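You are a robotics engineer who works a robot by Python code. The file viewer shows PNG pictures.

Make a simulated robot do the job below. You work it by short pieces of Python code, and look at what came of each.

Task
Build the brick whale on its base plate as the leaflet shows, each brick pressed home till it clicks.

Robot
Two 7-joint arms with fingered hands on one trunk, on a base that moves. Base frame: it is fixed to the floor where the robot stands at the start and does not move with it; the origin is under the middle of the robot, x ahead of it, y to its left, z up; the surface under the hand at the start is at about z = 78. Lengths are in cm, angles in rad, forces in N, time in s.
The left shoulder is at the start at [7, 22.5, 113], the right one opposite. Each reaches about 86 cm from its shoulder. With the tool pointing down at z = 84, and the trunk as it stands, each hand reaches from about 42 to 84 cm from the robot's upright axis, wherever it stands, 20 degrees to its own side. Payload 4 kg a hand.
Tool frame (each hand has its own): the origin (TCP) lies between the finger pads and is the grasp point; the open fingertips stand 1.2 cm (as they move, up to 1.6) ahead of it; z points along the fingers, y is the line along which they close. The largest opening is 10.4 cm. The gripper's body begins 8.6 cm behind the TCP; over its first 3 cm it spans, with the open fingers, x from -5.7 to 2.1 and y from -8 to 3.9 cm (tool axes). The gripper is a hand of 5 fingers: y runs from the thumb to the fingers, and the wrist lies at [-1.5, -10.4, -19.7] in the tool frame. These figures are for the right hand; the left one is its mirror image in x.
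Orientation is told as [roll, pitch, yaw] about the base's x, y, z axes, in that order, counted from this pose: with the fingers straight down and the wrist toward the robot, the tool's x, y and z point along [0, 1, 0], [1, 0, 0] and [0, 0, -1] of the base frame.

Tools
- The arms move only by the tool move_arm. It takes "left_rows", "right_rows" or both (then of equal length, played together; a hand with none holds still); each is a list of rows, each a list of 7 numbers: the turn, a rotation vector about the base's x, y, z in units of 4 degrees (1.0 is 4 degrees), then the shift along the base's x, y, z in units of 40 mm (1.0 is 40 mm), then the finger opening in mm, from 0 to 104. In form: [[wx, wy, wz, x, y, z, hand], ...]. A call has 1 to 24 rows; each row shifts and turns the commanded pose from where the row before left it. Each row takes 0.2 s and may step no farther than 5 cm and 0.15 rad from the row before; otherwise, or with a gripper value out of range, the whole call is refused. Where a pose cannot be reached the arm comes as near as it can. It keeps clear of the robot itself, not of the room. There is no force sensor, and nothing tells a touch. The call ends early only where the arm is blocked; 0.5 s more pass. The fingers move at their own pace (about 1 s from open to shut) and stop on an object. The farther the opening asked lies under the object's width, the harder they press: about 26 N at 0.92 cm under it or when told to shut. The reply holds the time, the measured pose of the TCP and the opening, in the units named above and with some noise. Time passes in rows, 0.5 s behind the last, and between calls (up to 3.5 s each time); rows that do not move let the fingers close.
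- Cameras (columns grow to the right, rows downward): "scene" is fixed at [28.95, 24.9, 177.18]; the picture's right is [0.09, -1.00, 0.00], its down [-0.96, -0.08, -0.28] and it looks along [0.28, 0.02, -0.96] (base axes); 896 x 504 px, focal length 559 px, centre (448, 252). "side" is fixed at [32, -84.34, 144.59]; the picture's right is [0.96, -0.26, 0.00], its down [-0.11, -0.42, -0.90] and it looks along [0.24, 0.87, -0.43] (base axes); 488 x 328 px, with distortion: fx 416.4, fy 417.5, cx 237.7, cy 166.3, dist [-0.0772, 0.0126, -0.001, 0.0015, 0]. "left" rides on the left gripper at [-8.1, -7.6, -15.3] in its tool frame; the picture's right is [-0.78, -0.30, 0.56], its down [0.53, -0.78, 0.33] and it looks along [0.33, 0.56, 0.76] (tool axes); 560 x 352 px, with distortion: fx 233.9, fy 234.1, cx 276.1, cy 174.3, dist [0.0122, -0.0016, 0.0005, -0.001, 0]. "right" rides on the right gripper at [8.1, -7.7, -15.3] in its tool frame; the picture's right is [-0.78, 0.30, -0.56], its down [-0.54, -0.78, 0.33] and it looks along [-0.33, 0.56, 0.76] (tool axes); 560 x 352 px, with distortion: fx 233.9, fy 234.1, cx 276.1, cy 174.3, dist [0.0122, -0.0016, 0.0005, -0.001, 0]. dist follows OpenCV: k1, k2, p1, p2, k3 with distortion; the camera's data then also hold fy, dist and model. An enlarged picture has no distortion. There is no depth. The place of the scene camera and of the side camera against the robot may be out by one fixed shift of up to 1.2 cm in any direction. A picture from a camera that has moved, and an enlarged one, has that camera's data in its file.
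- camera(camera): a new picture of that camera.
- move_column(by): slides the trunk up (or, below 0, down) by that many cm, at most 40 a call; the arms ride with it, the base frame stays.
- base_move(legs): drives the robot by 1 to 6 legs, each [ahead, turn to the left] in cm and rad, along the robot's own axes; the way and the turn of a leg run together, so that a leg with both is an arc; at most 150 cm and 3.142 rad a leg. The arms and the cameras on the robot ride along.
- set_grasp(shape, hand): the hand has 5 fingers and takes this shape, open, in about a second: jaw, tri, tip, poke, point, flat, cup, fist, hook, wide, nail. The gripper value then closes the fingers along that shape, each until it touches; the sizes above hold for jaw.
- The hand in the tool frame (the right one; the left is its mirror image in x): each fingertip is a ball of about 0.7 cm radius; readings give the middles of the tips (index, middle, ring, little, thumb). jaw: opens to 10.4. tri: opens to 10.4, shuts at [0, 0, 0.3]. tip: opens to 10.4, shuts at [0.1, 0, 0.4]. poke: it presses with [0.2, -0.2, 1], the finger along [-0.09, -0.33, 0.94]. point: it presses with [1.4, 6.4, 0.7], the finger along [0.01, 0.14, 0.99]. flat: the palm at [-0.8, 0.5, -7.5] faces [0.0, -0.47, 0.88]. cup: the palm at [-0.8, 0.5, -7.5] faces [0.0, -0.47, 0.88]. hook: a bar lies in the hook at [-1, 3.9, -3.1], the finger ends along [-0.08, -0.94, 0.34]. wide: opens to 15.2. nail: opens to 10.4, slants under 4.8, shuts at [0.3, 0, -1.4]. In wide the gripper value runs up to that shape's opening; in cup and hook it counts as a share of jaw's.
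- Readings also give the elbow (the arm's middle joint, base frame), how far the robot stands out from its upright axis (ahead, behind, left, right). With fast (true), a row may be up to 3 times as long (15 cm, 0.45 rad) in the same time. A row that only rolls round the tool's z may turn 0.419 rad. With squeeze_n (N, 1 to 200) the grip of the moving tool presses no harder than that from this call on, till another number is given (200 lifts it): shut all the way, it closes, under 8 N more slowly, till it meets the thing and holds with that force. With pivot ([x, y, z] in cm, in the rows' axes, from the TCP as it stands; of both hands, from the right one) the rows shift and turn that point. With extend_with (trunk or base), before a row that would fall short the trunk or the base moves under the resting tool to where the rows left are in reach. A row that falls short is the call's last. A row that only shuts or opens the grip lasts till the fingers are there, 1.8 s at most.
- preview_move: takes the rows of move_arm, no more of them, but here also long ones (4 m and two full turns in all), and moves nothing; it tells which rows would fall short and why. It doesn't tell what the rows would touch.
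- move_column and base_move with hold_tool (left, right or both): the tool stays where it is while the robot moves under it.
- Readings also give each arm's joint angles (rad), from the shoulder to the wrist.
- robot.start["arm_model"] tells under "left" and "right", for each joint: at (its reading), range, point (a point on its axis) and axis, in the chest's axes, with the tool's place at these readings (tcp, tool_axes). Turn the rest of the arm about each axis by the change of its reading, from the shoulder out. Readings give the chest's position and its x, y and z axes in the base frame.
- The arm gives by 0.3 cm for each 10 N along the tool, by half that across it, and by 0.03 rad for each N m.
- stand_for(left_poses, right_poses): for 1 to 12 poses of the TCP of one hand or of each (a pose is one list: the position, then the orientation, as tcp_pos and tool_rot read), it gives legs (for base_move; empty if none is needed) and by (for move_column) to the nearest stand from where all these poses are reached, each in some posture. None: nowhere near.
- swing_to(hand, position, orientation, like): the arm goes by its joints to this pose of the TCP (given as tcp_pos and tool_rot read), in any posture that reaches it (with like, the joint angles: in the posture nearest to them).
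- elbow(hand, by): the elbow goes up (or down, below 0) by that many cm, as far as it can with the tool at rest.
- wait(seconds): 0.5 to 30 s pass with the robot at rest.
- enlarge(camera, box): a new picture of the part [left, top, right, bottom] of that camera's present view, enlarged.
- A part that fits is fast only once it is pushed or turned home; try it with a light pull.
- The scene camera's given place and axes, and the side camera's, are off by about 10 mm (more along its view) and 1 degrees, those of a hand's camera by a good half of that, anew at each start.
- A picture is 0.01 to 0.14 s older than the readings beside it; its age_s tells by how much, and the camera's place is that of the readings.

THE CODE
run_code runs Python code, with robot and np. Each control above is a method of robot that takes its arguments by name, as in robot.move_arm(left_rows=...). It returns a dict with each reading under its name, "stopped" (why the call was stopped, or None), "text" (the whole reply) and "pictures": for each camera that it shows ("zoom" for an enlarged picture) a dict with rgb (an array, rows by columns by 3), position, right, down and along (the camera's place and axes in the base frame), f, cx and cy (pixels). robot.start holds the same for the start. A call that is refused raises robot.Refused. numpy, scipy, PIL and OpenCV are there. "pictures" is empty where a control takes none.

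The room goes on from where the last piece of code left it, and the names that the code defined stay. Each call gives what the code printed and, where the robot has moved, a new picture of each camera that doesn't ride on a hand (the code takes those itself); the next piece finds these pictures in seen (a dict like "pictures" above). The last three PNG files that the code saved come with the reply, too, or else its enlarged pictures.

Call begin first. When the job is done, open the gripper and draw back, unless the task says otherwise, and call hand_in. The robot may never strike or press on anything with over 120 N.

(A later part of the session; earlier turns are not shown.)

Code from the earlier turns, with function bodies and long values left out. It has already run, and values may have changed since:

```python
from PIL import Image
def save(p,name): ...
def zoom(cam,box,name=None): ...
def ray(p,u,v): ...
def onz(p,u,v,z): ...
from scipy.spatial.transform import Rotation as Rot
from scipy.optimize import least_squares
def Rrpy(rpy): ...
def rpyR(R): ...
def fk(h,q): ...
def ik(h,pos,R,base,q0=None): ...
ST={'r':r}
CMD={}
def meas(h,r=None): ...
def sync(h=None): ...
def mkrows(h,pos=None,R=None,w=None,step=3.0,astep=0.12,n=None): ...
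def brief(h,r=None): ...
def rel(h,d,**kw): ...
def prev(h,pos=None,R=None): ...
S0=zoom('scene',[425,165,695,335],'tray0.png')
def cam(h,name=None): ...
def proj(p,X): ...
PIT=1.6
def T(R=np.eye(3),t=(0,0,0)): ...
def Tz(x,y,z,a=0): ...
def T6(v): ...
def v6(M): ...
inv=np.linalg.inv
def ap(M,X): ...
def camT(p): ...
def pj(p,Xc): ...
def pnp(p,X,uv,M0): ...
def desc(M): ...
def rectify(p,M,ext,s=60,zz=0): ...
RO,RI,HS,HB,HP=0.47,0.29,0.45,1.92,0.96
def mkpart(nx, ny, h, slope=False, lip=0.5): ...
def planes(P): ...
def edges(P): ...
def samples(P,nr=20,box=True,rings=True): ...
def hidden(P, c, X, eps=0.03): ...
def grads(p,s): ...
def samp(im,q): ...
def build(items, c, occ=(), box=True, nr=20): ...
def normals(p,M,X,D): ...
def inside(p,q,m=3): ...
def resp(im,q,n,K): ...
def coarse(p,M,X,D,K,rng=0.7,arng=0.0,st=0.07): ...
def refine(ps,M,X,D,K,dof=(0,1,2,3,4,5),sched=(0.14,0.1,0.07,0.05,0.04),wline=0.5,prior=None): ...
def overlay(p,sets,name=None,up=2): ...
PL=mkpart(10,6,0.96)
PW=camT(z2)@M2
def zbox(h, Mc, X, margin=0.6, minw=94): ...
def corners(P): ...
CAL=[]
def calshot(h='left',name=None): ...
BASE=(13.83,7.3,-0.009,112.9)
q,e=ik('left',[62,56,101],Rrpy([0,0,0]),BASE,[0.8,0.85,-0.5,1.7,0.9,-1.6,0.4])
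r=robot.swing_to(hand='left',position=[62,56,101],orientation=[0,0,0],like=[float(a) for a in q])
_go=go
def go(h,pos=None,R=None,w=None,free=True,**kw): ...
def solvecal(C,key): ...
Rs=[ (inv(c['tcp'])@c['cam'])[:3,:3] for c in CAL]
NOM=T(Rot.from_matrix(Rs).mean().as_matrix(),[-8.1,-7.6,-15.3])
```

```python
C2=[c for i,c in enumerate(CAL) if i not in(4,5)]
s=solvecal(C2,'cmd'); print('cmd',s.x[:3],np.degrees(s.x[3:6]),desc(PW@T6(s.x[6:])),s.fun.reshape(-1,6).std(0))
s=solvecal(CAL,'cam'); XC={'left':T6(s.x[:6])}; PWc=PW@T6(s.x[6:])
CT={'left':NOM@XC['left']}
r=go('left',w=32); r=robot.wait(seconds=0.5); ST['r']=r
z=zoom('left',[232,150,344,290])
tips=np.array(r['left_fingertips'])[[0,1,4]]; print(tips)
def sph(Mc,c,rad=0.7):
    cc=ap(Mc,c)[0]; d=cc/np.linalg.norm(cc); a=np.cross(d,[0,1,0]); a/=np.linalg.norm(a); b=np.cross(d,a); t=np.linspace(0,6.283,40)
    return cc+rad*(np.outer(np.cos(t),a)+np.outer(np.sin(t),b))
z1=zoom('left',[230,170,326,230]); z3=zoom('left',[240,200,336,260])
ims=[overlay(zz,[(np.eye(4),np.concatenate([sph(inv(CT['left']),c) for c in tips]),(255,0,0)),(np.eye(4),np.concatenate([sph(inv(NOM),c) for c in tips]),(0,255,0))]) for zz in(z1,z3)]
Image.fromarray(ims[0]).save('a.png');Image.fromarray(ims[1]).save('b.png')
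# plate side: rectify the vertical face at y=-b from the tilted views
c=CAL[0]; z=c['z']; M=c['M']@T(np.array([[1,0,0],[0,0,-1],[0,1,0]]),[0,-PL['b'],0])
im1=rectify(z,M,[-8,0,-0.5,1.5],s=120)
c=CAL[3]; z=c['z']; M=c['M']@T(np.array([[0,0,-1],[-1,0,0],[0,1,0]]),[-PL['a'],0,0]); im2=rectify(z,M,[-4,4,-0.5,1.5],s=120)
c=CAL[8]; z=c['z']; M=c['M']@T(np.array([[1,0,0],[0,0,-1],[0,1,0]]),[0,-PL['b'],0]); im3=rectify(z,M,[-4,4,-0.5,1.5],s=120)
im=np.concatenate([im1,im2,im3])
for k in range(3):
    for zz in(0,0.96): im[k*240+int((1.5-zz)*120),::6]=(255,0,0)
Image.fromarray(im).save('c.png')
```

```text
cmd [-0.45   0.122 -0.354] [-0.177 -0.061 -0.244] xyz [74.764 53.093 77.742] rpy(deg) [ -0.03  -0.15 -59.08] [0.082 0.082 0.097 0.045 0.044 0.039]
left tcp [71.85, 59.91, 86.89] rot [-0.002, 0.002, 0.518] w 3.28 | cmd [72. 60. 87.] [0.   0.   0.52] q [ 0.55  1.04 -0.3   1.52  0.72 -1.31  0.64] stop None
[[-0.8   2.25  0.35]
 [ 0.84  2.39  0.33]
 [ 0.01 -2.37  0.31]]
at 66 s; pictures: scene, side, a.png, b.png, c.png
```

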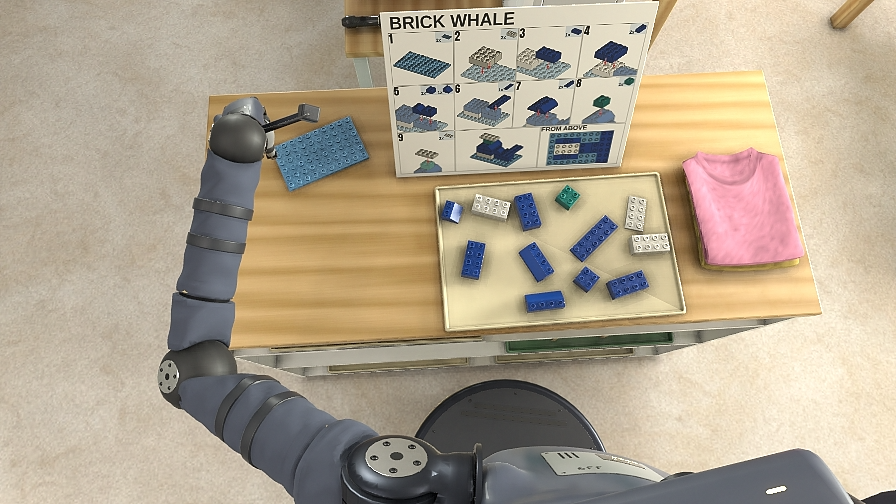

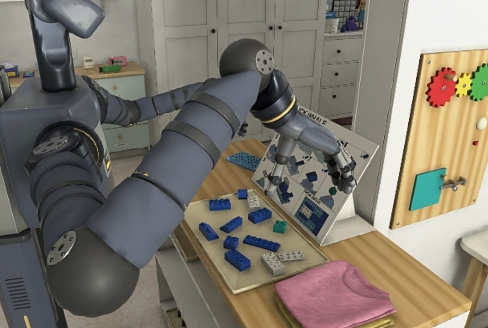

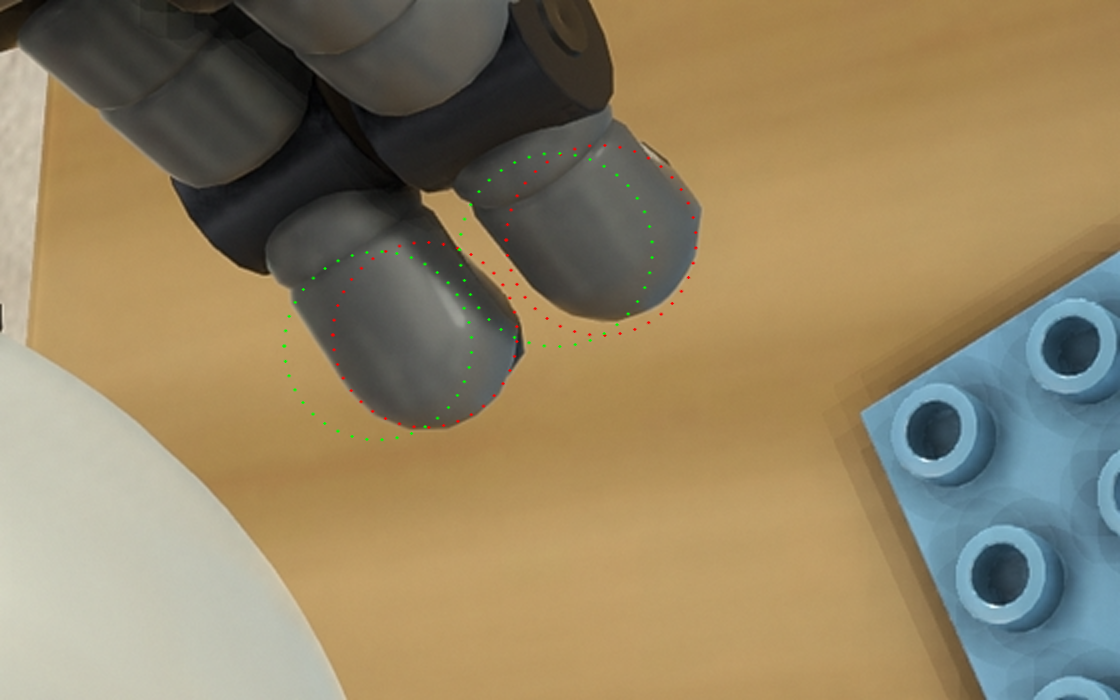

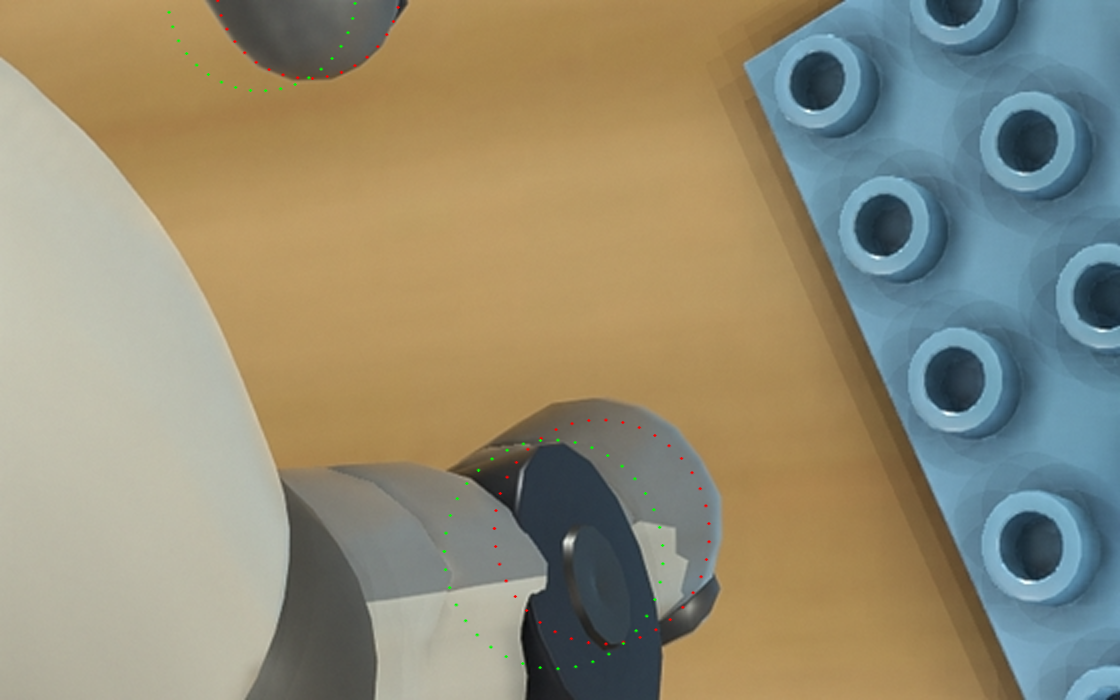

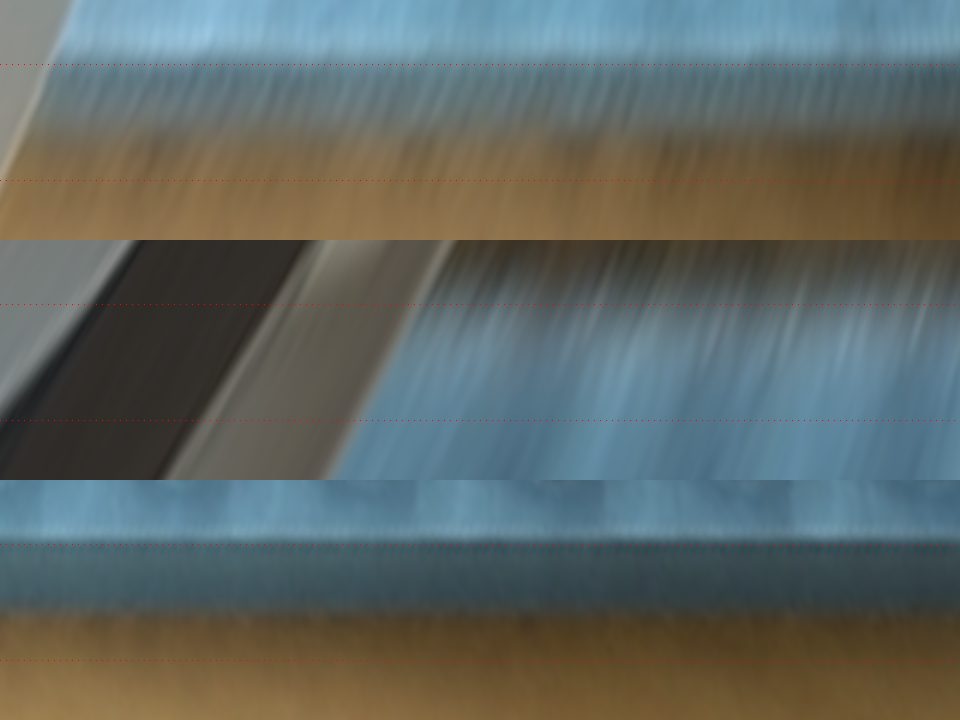

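```python
PL=mkpart(10,6,0.6); PW=PWc@Tz(0,0,0.36)
e=Rot.from_matrix(PW[:3,:3]).as_euler('xyz'); PW=Tz(*PW[:3,3],e[2]); print(desc(PW))
def camW(p,h='left'): return camT(p)@XC[h]
B24=mkpart(4,2,HB); B22=mkpart(2,2,HB); S22=mkpart(2,2,HB,True); S24=mkpart(4,2,HB,True); P26=mkpart(6,2,HP); P24=mkpart(4,2,HP)
# rough poses from the scene zoom: two studs each (index into part['st'], pixel)
def idx(P,i,j): return np.array([(i-(P['nx']-1)/2)*PIT,(j-(P['ny']-1)/2)*PIT])
clicks={'slope2':(S22,[((0,1),(113,141)),((1,1),(120,118))]),
'whiteA':(B24,[((0,0),(202,122)),((3,0),(279,141))]),
'blueA':(B24,[((0,0),(330,100)),((3,0),(354,172))]),
'green':(B22,[((0,0),(456,90)),((1,1),(493,88))]),
'wplate':(P24,[((0,0),(666,103)),((3,0),(657,175))]),
'whiteB':(B24,[((0,0),(680,244)),((3,0),(761,240))]),
'bplate':(P26,[((0,0),(517,268)),((5,0),(605,181))]),
'blueB':(B24,[((0,0),(187,236)),((3,0),(172,313))]),
'slopeA':(S24,[((0,1),(370,242)),((3,1),(415,310))]),
'blue22':(B22,[((0,0),(511,335)),((1,1),(549,334))]),
'blueC':(B24,[((0,0),(622,377)),((3,0),(698,352))]),
'slopeB':(S24,[((0,1),(450,407)),((3,1),(368,417))])}
# correct the scene camera by the plate (shift only)
zs=z0=None
Sc=dict(S0); 
Pp=np.array([[75.64,62.36,79.4],[83.11,49.48,79.4],[75.99,45.31,79.4],[68.5,58.15,79.4]]); c0=np.array(S0['position'])
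k=1.6/1.653; Pp2=c0+(Pp-c0)*k; shift=ap(PW,[0,0,1.05])[0]-Pp2.mean(0); print('shift',shift)
PART={}; POSE={}
for n,(P,cl) in clicks.items():
    zt=78.3+P['h']+HS; Wp=np.array([onz(S0,*uv,zt-shift[2]*0.6)[:2] for _,uv in cl]); L=np.array([idx(P,*ij) for ij,_ in cl])
    a=np.arctan2(*(Wp[1]-Wp[0])[::-1])-np.arctan2(*(L[1]-L[0])[::-1]); Rz=Rot.from_euler('z',a).as_matrix()[:2,:2]
    c=Wp.mean(0)-Rz@L.mean(0)+shift[:2]; PART[n]=P; POSE[n]=Tz(c[0],c[1],78.3,a); print(n,desc(POSE[n]),np.linalg.norm(Wp[1]-Wp[0])/np.linalg.norm(L[1]-L[0]))
sync('right'); go('right',[50,-42,112],0)
go('left',[60,45,95],0.0,w=64); go('left',[59,27,92],0.0)
p=cam('left'); Ci=inv(camW(p))
overlay(p,[(Ci@POSE[n],samples(PART[n],8,False)[0][::2],(255,0,0)) for n in PART],'a.png');
```

```text
xyz [74.71  52.962 77.979] rpy(deg) [  0.     0.   -59.36]
shift [ 0.402  0.064 -3.506]
slope2 xyz [65.197 27.251 78.3  ] rpy(deg) [  0.     0.   -10.99] 0.9708781254545995
whiteA xyz [66.655 20.378 78.3  ] rpy(deg) [  0.    0.  -99.9] 1.003659834520619
blueA xyz [66.397 13.602 78.3  ] rpy(deg) [   0.      0.   -159.75] 1.0077790964831708
green xyz [69.873  6.4   78.3  ] rpy(deg) [   0.      0.   -126.76] 1.007626544702193
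wplate xyz [67.885 -6.097 78.3  ] rpy(deg) [  0.     0.   173.02] 1.0023449709126941
whiteB xyz [62.101 -8.345 78.3  ] rpy(deg) [  0.     0.   -82.13] 1.0127540981151002
bplate xyz [62.467  1.369 78.3  ] rpy(deg) [  0.    0.  -41.2] 0.9947679362340064
blueB xyz [56.457 22.732 78.3  ] rpy(deg) [  0.     0.   173.72] 1.0079864912493979
slopeA xyz [57.068 11.608 78.3  ] rpy(deg) [   0.      0.   -144.57] 1.0129196308640482
blue22 xyz [54.645  2.775 78.3  ] rpy(deg) [   0.      0.   -128.52] 0.987101364283077
blueC xyz [54.23 -4.5  78.3 ] rpy(deg) [  0.   0. -67.] 1.0021049516174896
slopeB xyz [50.203  9.843 78.3  ] rpy(deg) [  0.     0.   101.94] 1.001951274534854
right tcp [49.96, -42.18, 111.97] rot [0.001, -0.004, 0.0] w 10.39 | cmd [ 50. -42. 112.] [0. 0. 0.] q [ 1.84  1.77 -1.15  1.96 -1.48  1.59 -2.94] stop None
left tcp [59.86, 44.93, 94.81] rot [-0.001, -0.002, -0.005] w 6.29 | cmd [60. 45. 95.] [0. 0. 0.] q [ 0.04  1.39  0.12  2.19  1.14 -1.27  0.62] stop None
left tcp [59.06, 27.0, 91.7] rot [-0.003, -0.004, -0.003] w 6.3 | cmd [59. 27. 92.] [0. 0. 0.] q [ 0.7   0.82 -0.61  2.38  0.7  -1.8   0.97] stop None
at 72 s; pictures: scene, side, a.png
```

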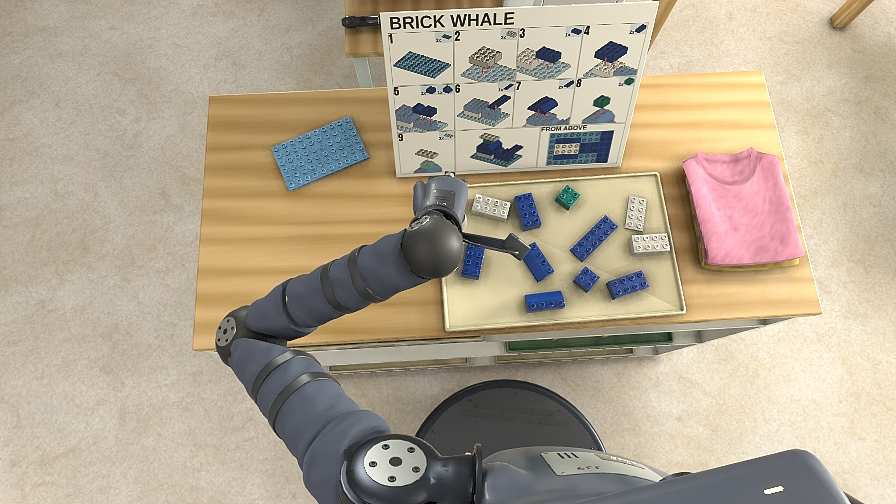

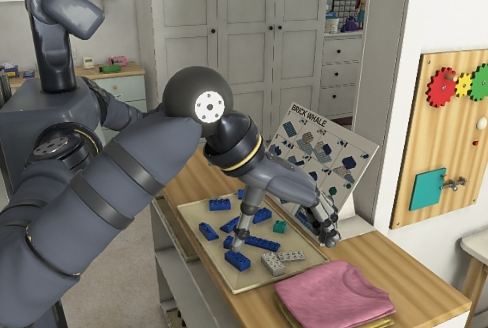

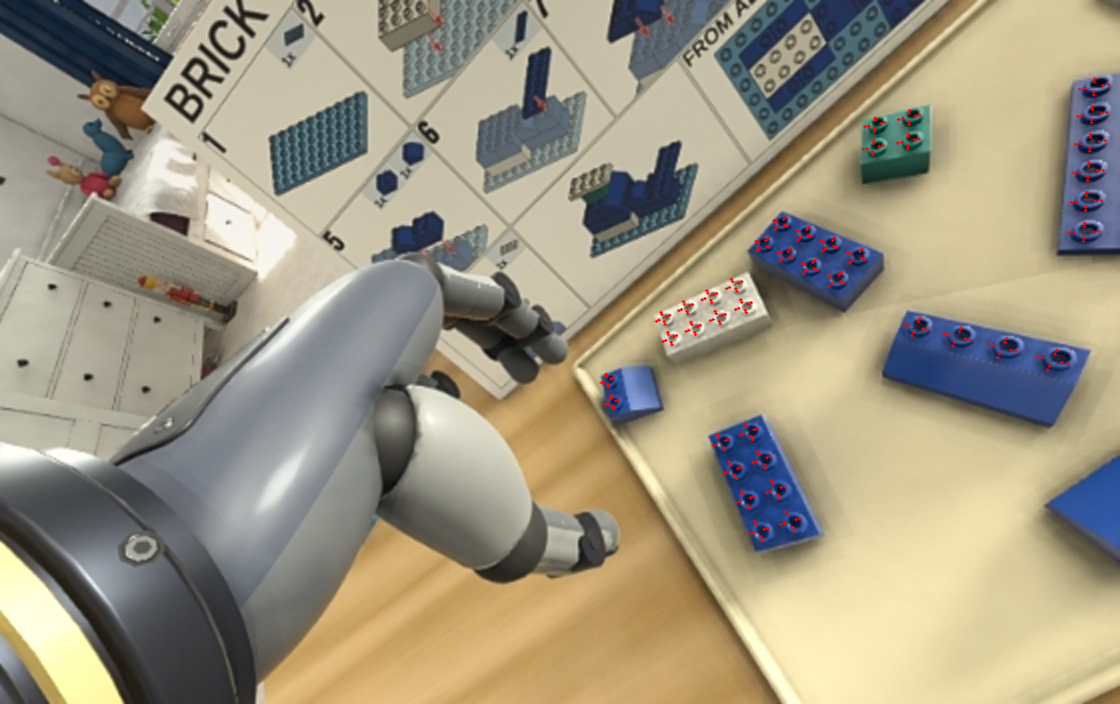

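```python
def locate(n,h='left',rng=0.6,arng=0.09,dof=(0,1,2,5),box=False,name=None,occ=(),pose=None):
    p=cam(h); pose=POSE[n] if pose is None else pose; P=PART[n]; M0=inv(camW(p,h))@pose
    z=zoom(h,zbox(h,M0,corners(P),0.8)); M0=inv(camW(z,h))@pose
    X,D,K=build([(P,np.eye(4))],inv(M0)[:3,3],box=box,occ=occ)
    M1,s=coarse(z,M0,X,D,K,rng,arng,0.06); M2,info=refine(z,M1,X,D,K,dof=dof,sched=(0.16,0.12,0.09,0.07,0.05,0.04))
    Wp=camW(z,h)@M2; print(n,round(float(s),2),info,desc(Wp))
    im=overlay(z,[(M2,build([(P,np.eye(4))],inv(M2)[:3,3])[0],(255,0,0))],name)
    return Wp,im,z,M2
ims=[]; LZ={}
for n in ['whiteA','blueA','green','blueB','slopeA','slope2']:
    Wp,im,z,M=locate(n); ims.append(im); LZ[n]=(Wp,z,M)
Image.fromarray(np.concatenate(ims[:2])).save('a.png');Image.fromarray(np.concatenate(ims[2:4])).save('b.png');Image.fromarray(np.concatenate(ims[4:])).save('c.png')
```

```text
whiteA 0.82 {'n': 291, 'inl': 0.9, 'mad': 0.15, 'bias': [-0.09, 0.18]} xyz [66.452 20.19  78.338] rpy(deg) [   0.      0.   -100.08]
blueA 0.85 {'n': 312, 'inl': 0.95, 'mad': 0.2, 'bias': [-0.12, 0.27]} xyz [66.315 13.513 78.341] rpy(deg) [   0.      0.   -160.11]
green 0.72 {'n': 137, 'inl': 0.81, 'mad': 0.23, 'bias': [-0.22, 0.23]} xyz [69.788  6.316 78.336] rpy(deg) [   0.     0.  -125.4]
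blueB 0.92 {'n': 312, 'inl': 0.96, 'mad': 0.17, 'bias': [-0.08, 0.05]} xyz [56.371 22.557 78.351] rpy(deg) [  0.     0.   173.56]
slopeA 0.83 {'n': 159, 'inl': 0.95, 'mad': 0.29, 'bias': [-0.22, 0.31]} xyz [57.053 11.476 78.376] rpy(deg) [   0.      0.   -144.03]
slope2 0.79 {'n': 75, 'inl': 0.93, 'mad': 0.14, 'bias': [0.03, 0.06]} xyz [65.019 27.056 78.337] rpy(deg) [  0.     0.   -11.51]
at 72 s; pictures: a.png, b.png, c.png
```

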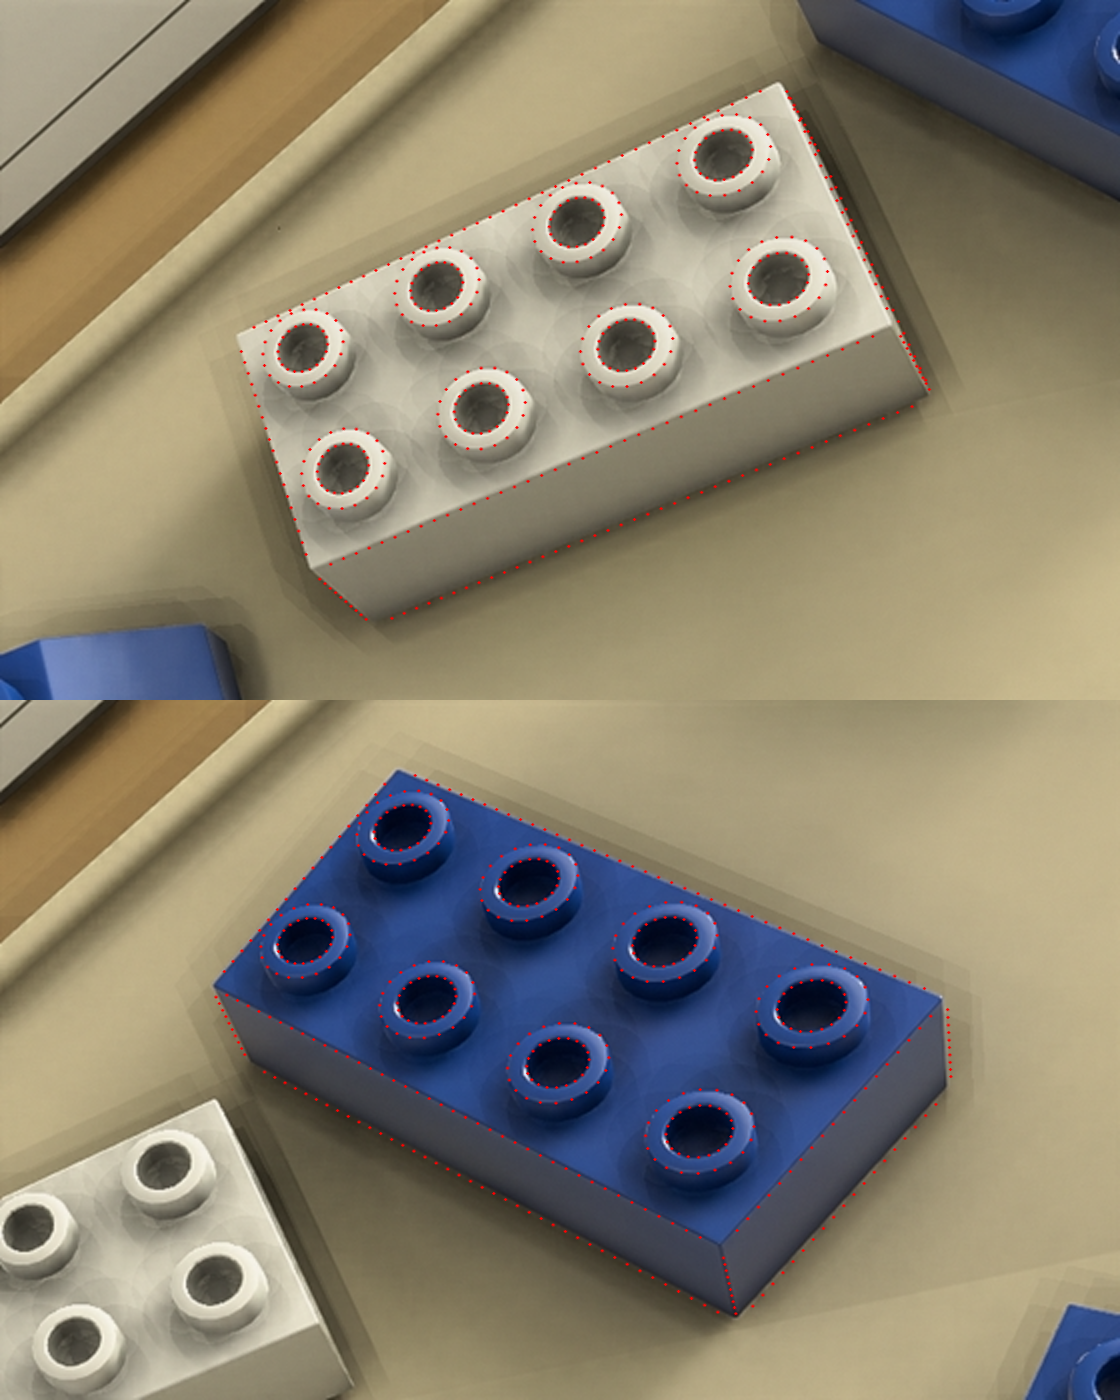

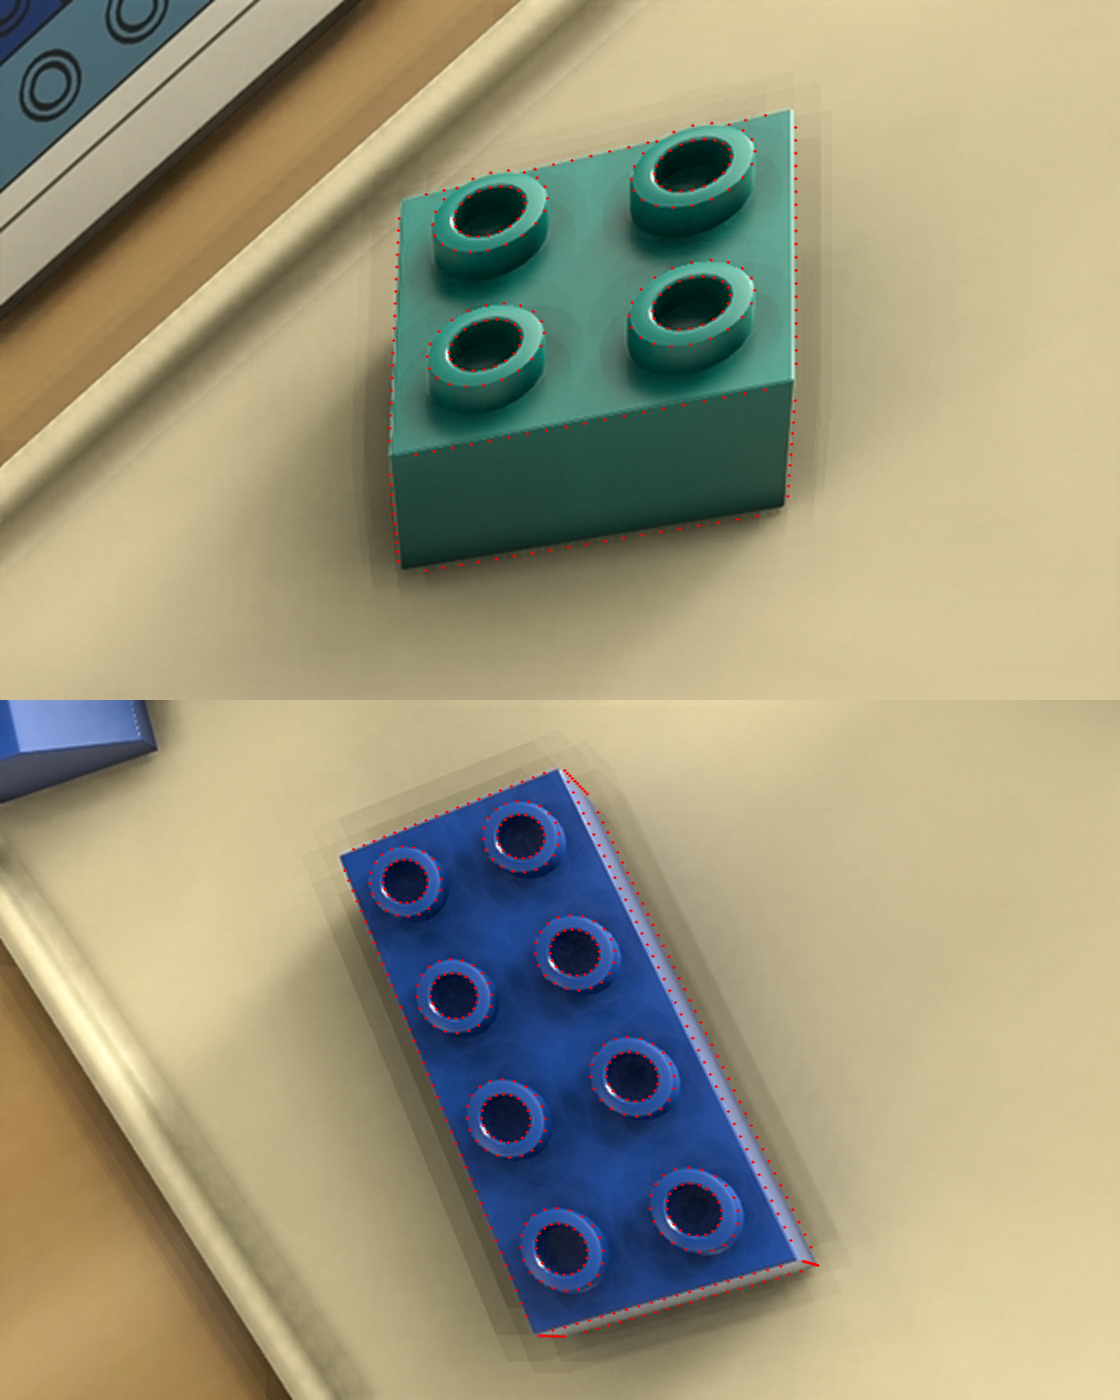

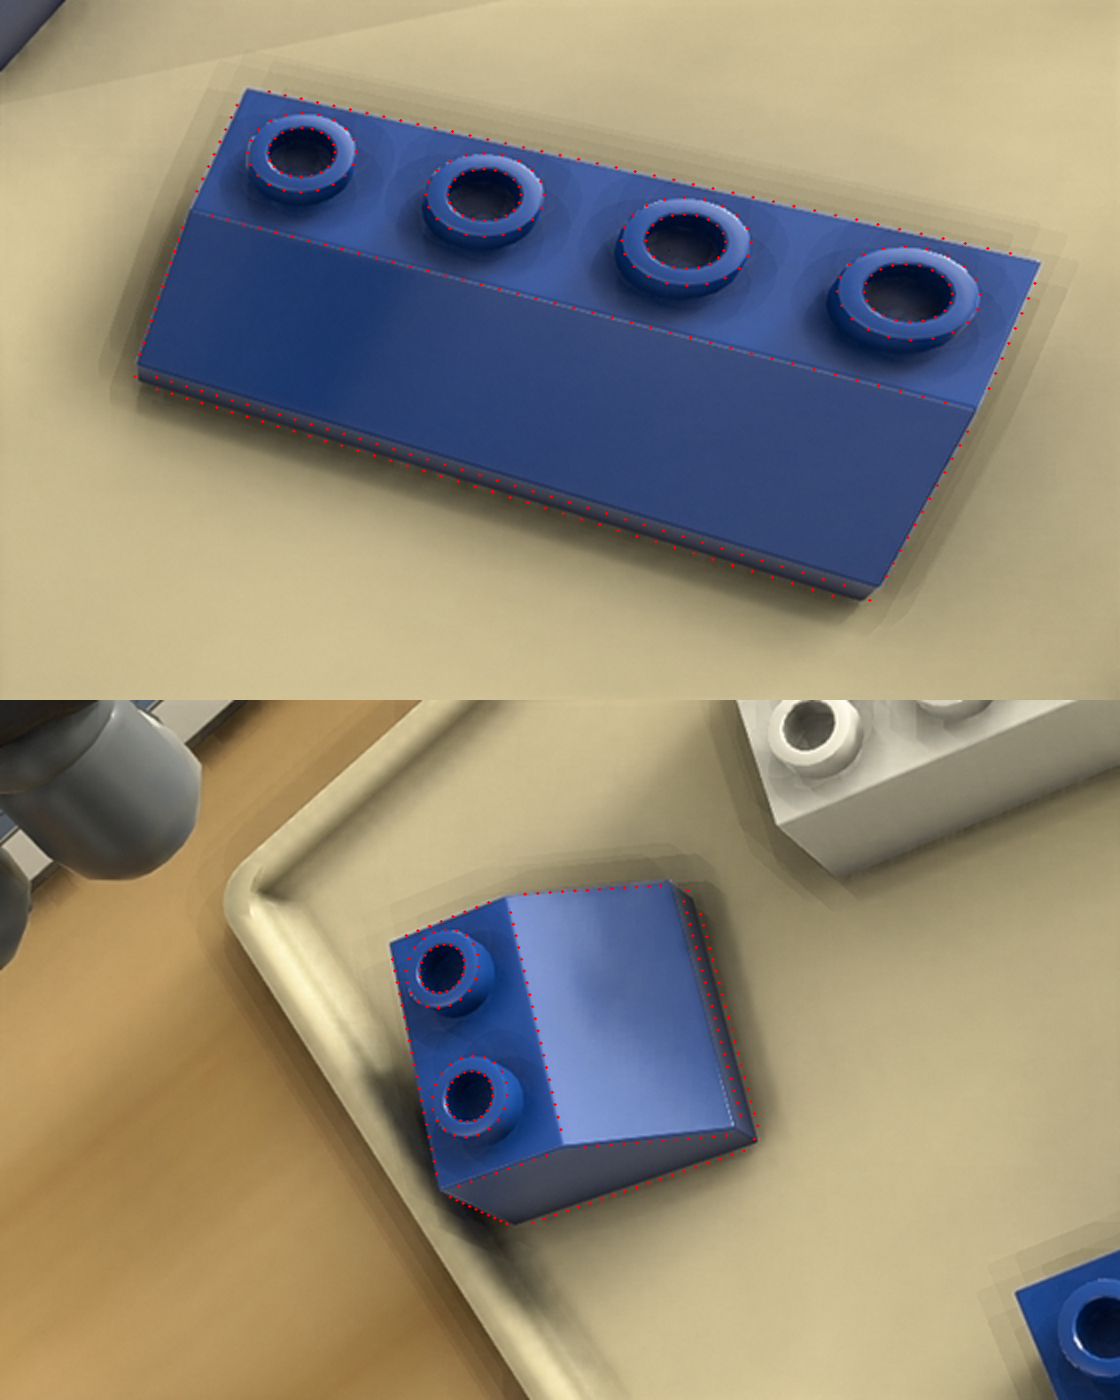

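```python
for P in [PL,B24,B22,S22,S24,P26,P24]:
    P['a']=P['nx']*0.8-0.022; P['b']=P['ny']*0.8-0.022; P['lip']=0.65
for n in LZ: POSE[n]=LZ[n][0]
def cmdT(h): return T(CMD[h][1],CMD[h][0])
def toolW(p,h='left'): return camW(p,h)@inv(CT[h])
def goT(h,M,**kw): return go(h,M[:3,3],M[:3,:3],**kw)
def toolT(x,y,z,yaw): return T(Rrpy([0,0,yaw]),[x,y,z])
def yawof(M): return np.arctan2(M[1,0],M[0,0])
def grasp_pose(n,k,off=(0,0),hz=1.68):
    # k: closing direction = part x turned by k*90 deg
    return POSE[n]@toolT(off[0],off[1],hz,k*np.pi/2)
def servo(h,Tdes,Tnow,**kw): return goT(h,Tdes@inv(Tnow)@cmdT(h),**kw)
def handzoom(h='left',name=None,box=(208,150,368,250)):
    return zoom(h,list(box),name)
def approach(n,k,w,off=(0,0),hz=1.68,h='left',hover=3.5):
    G=grasp_pose(n,k,off,hz); print('yaw',rpyR(G[:3,:3]))
    goT(h,Tz(0,0,max(hover,min(10,CMD[h][0][2]-G[2,3])))@G,w=w,quiet=True); goT(h,Tz(0,0,hover)@G,quiet=True,step=2); robot.wait(seconds=0.5)
    Wp,im,z,M=locate(n,h,rng=0.42,arng=0.06,name='a.png'); POSE[n]=Wp
    G=grasp_pose(n,k,off,hz); servo(h,Tz(0,0,hover)@G,toolW(z,h),quiet=True); rel(h,[0,0,-hover],step=1.0)
    robot.wait(seconds=0.5)
    Wp,im,z,M=locate(n,h,rng=0.3,arng=0.03,name='b.png'); print('part in tool',desc(inv(toolT(0,0,0,0).T if 0 else np.eye(4))@toolT(0,0,0,0)@CT[h]@M))
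    return Wp,z
Wp,z=approach('whiteA',1,50)
cam('left','c.png');
```

```text
yaw [ 0.     0.    -0.176]
whiteA 0.05 {'n': 27, 'inl': 0.07, 'mad': 0.32, 'bias': [0.02, -0.2]} xyz [66.4   20.581 77.762] rpy(deg) [   0.      0.   -102.72]
left tcp [66.64, 20.37, 81.64] rot [-0.011, 0.012, -0.226] w 5.09 | cmd [66.55 20.56 79.46] [-0.003 -0.002 -0.227] q [ 0.67  0.64 -0.82  1.98  0.55 -1.41  0.71] stop None
OFF TARGET 2.19 0.016 .838, 1.773, -1.152, 1.969, -1.478, 1.583, -2.937]
right_elbow: [15.37, -47.83, 112.54]
left joints allow a turn about the tool's z of: [3.665, -1.047]
trunk travel left (down, up): [-62.5, 31.5]
robot x, y, heading: [13.69, 7.19, -0.006]
stands out: [59.6, 27.0, 48.7, 61.4]
chest position: [13.2, 7.18, 113.03]
chest axes: [[0.9999, -0.0096, 0.0039], [0.0096, 1.0, 0.0012], [-0.0039, -0.0012, 1.0]]
Traceback (most recent call last):
  File "code19", line 24, in <module>
    Wp,z=approach('whiteA',1,50)
         ~~~~~~~~^^^^^^^^^^^^^^^
  File "code19", line 20, in approach
    G=grasp_pose(n,k,off,hz); servo(h,Tz(0,0,hover)@G,toolW(z,h),quiet=True); rel(h,[0,0,-hover],step=1.0)
                                                                              ~~~^^^^^^^^^^^^^^^^^^^^^^^^^
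  File "code6", line 27, in rel
    def rel(h,d,**kw): return go(h,CMD[h][0]+np.array(d,float),**kw)
                              ~~^^^^^^^^^^^^^^^^^^^^^^^^^^^^^^^^^^^^
  File "code15", line 7, in go
    print('OFF TARGET',round(e,2),round(a,3),r['text'][-400:]); sync(h); raise RuntimeError('short')
                                                                         ^^^^^^^^^^^^^^^^^^^^^^^^^^^
RuntimeError: short
at 77 s; pictures: scene, side, a.png
```

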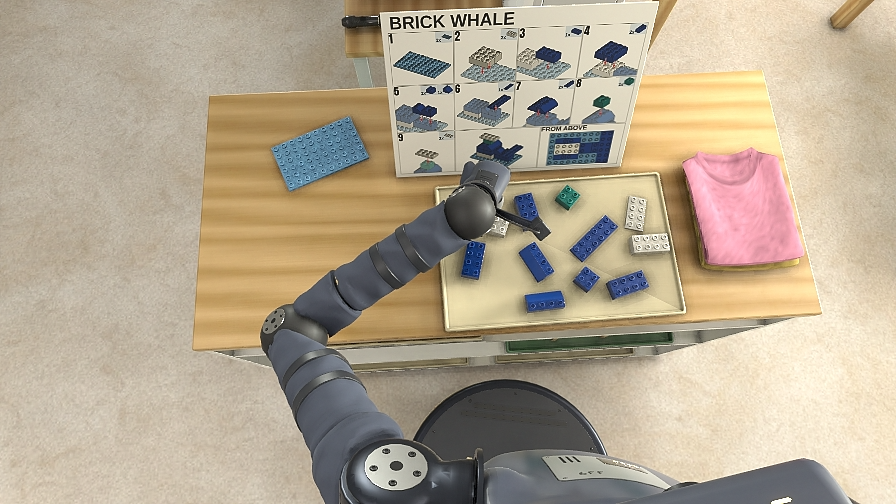

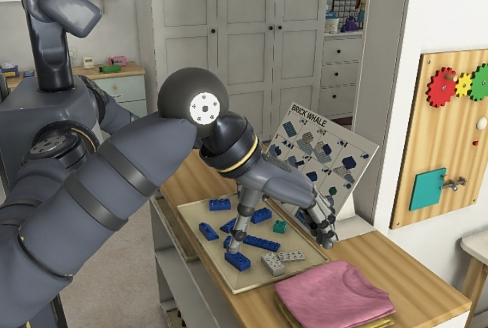

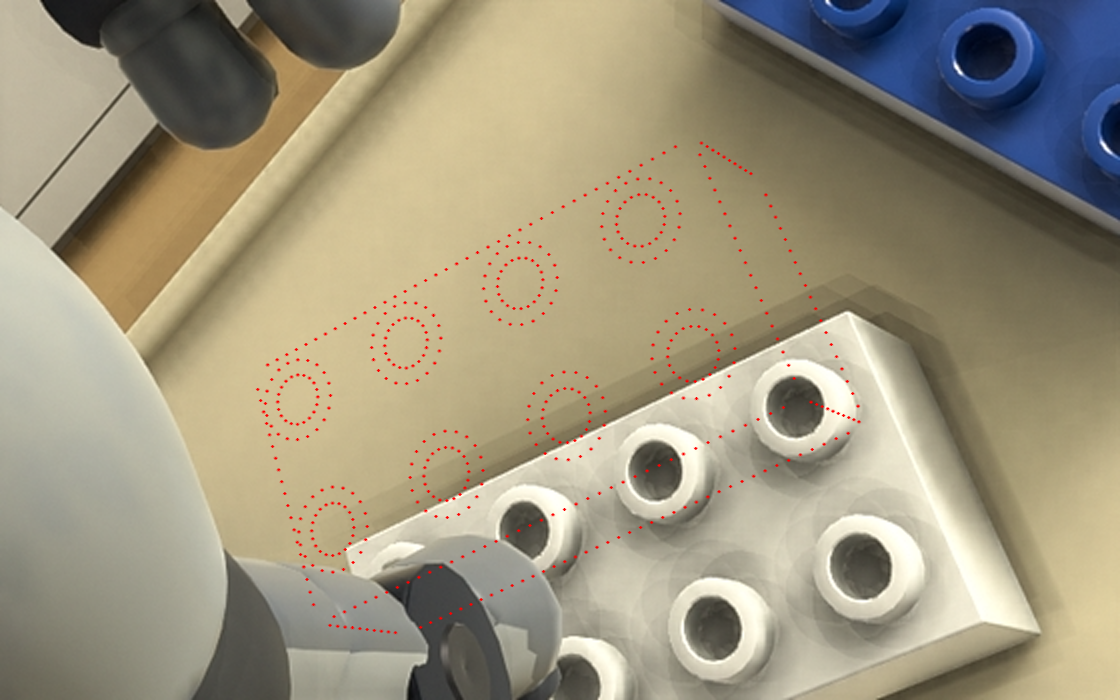

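```python
print(CMD['left'][0])
r=_go('left',CMD['left'][0]+[0,0,6],step=2); 
sync('left'); go('left',[58,28,93],0.0)
S1=zoom('scene',[425,165,695,335],'b.png')
p=cam('left'); Ci=inv(camW(p)); POSE['whiteA']=LZ['whiteA'][0]
overlay(p,[(Ci@POSE[n],samples(PART[n],8,False)[0][::2],(255,0,0)) for n in PART],'a.png');
```

```text
[66.64 20.37 81.64]
left tcp [66.68, 20.59, 85.5] rot [-0.003, -0.002, -0.229] w 5.02 | cmd [66.64 20.37 87.64] [-0.011  0.012 -0.226] q [ 0.73  0.64 -0.79  2.04  0.59 -1.51  0.72] stop None
left tcp [58.07, 28.2, 93.02] rot [0.001, -0.003, 0.006] w 5.02 | cmd [58. 28. 93.] [0. 0. 0.] q [ 0.68  0.86 -0.56  2.42  0.74 -1.82  0.98] stop None
at 79 s; pictures: scene, side, b.png, a.png
```

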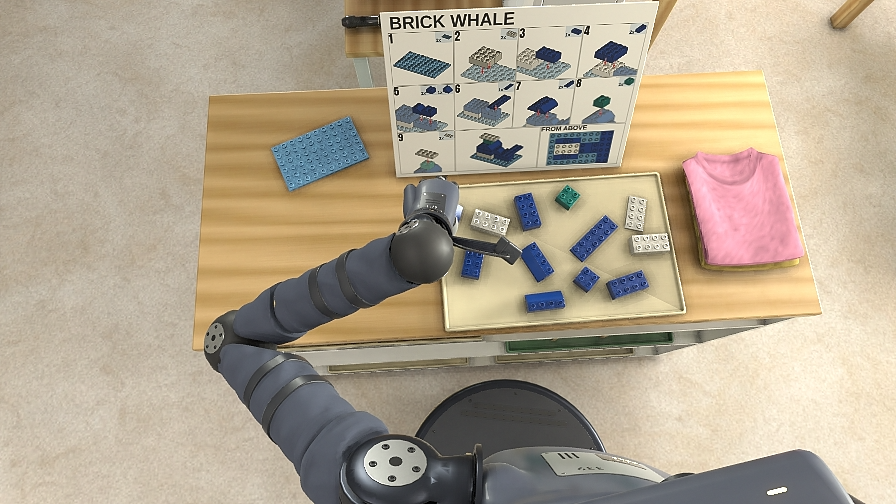

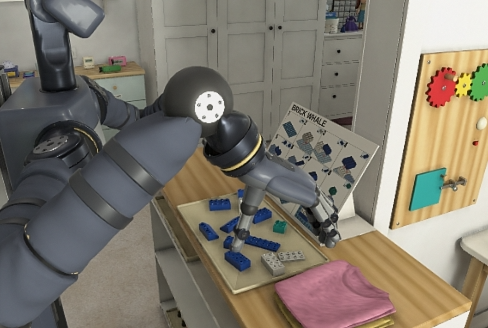

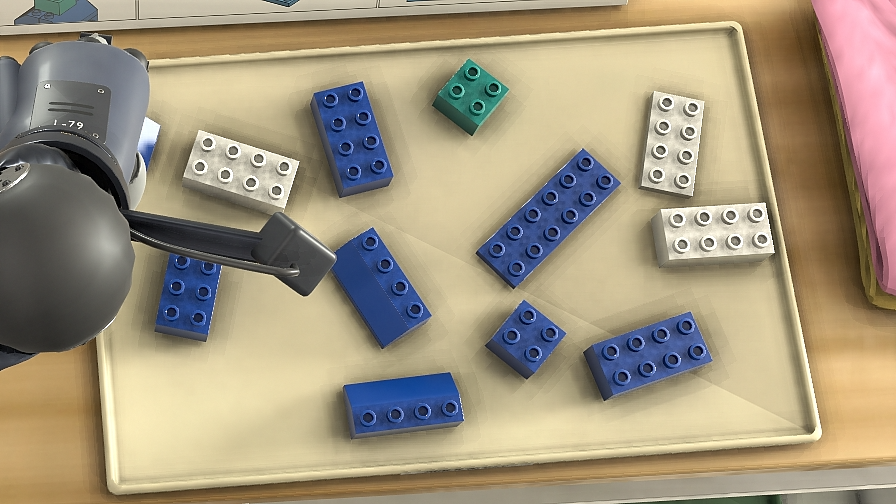

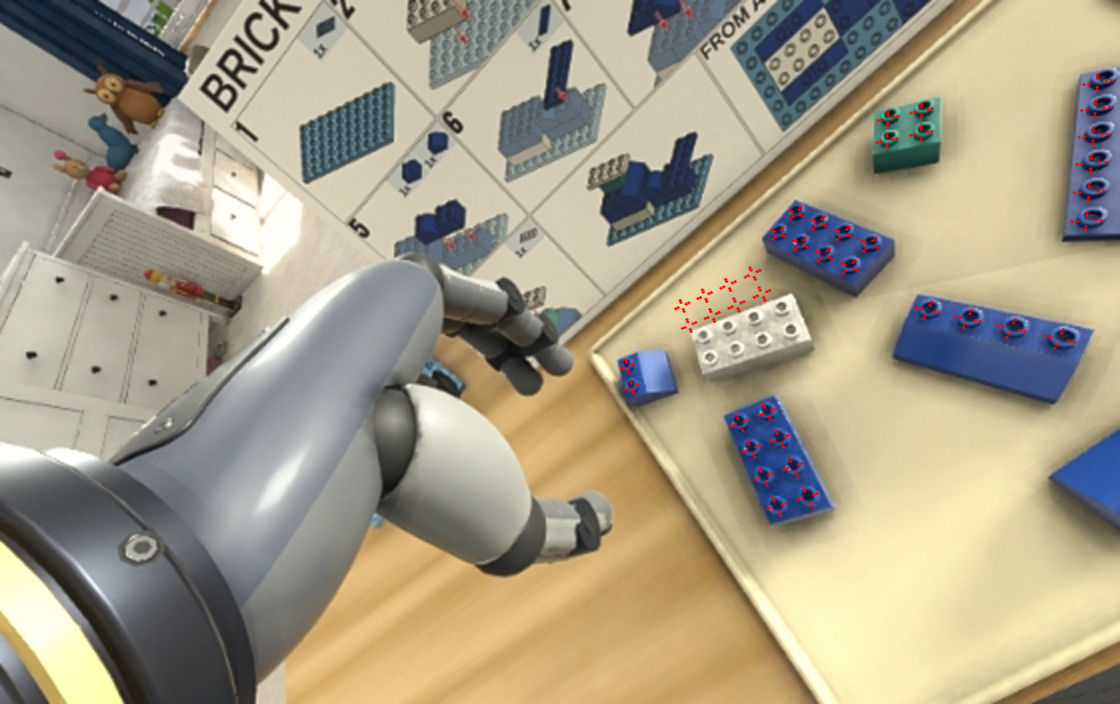

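```python
def go(h,pos=None,R=None,w=None,free=True,**kw):
    r=_go(h,pos,R,w,**kw)
    p,Rm=meas(h); e=np.linalg.norm(p-CMD[h][0]); a=Rot.from_matrix(Rm@CMD[h][1].T).magnitude()
    if free and (e>0.9 or a>0.035):
        print('OFF TARGET',round(e,2),round(a,3)); brief(h); raise RuntimeError('short')
    return r
_locate=locate
def locate(n,h='left',minsc=0.4,**kw):
    global LASTS
    p=cam(h); pose=kw.pop('pose',None); pose=POSE[n] if pose is None else pose; P=PART[n]; M0=inv(camW(p,h))@pose
    rng=kw.get('rng',0.6); z=zoom(h,zbox(h,M0,corners(P),max(0.8,rng*0.8))); M0=inv(camW(z,h))@pose
    X,D,K=build([(P,np.eye(4))],inv(M0)[:3,3],box=kw.get('box',False),occ=kw.get('occ',()))
    M1,s=coarse(z,M0,X,D,K,rng,kw.get('arng',0.09),0.06); M2,info=refine(z,M1,X,D,K,dof=kw.get('dof',(0,1,2,5)),sched=(0.16,0.12,0.09,0.07,0.05,0.04))
    Wp=camW(z,h)@M2; print(n,round(float(s),2),info,desc(Wp))
    im=overlay(z,[(M2,build([(P,np.eye(4))],inv(M2)[:3,3])[0],(255,0,0))],kw.get('name'))
    if s<minsc or info['inl']<0.5: Image.fromarray(im).save('fail.png'); raise RuntimeError('poor fit')
    return Wp,im,z,M2
Wp,im,z,M=locate('whiteA',pose=Tz(-2.5,-0.1,0)@POSE['whiteA'],rng=0.7); POSE['whiteA']=Wp
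Wp,z=approach('whiteA',1,50)
cam('left','c.png');
```

```text
whiteA 0.8 {'n': 304, 'inl': 0.94, 'mad': 0.15, 'bias': [-0.09, 0.16]} xyz [63.493 20.067 78.455] rpy(deg) [   0.      0.   -103.11]
yaw [ 0.     0.    -0.229]
whiteA 0.79 {'n': 281, 'inl': 0.86, 'mad': 0.13, 'bias': [-0.0, 0.14]} xyz [63.386 20.048 78.327] rpy(deg) [   0.      0.   -103.09]
left tcp [63.57, 20.38, 80.04] rot [-0.001, 0.003, -0.232] w 5.02 | cmd [63.63 20.18 80.01] [ 0.001 -0.002 -0.233] q [ 0.59  0.68 -0.85  2.09  0.47 -1.41  0.77] stop None
whiteA 0.65 {'n': 212, 'inl': 0.65, 'mad': 0.17, 'bias': [-0.03, 0.11]} xyz [63.511 20.159 78.367] rpy(deg) [   0.      0.   -103.05]
part in tool xyz [ 0.126 -0.061 -1.6  ] rpy(deg) [  0.12   0.05 -89.75]
at 84 s; pictures: scene, side, a.png, b.png, c.png
```

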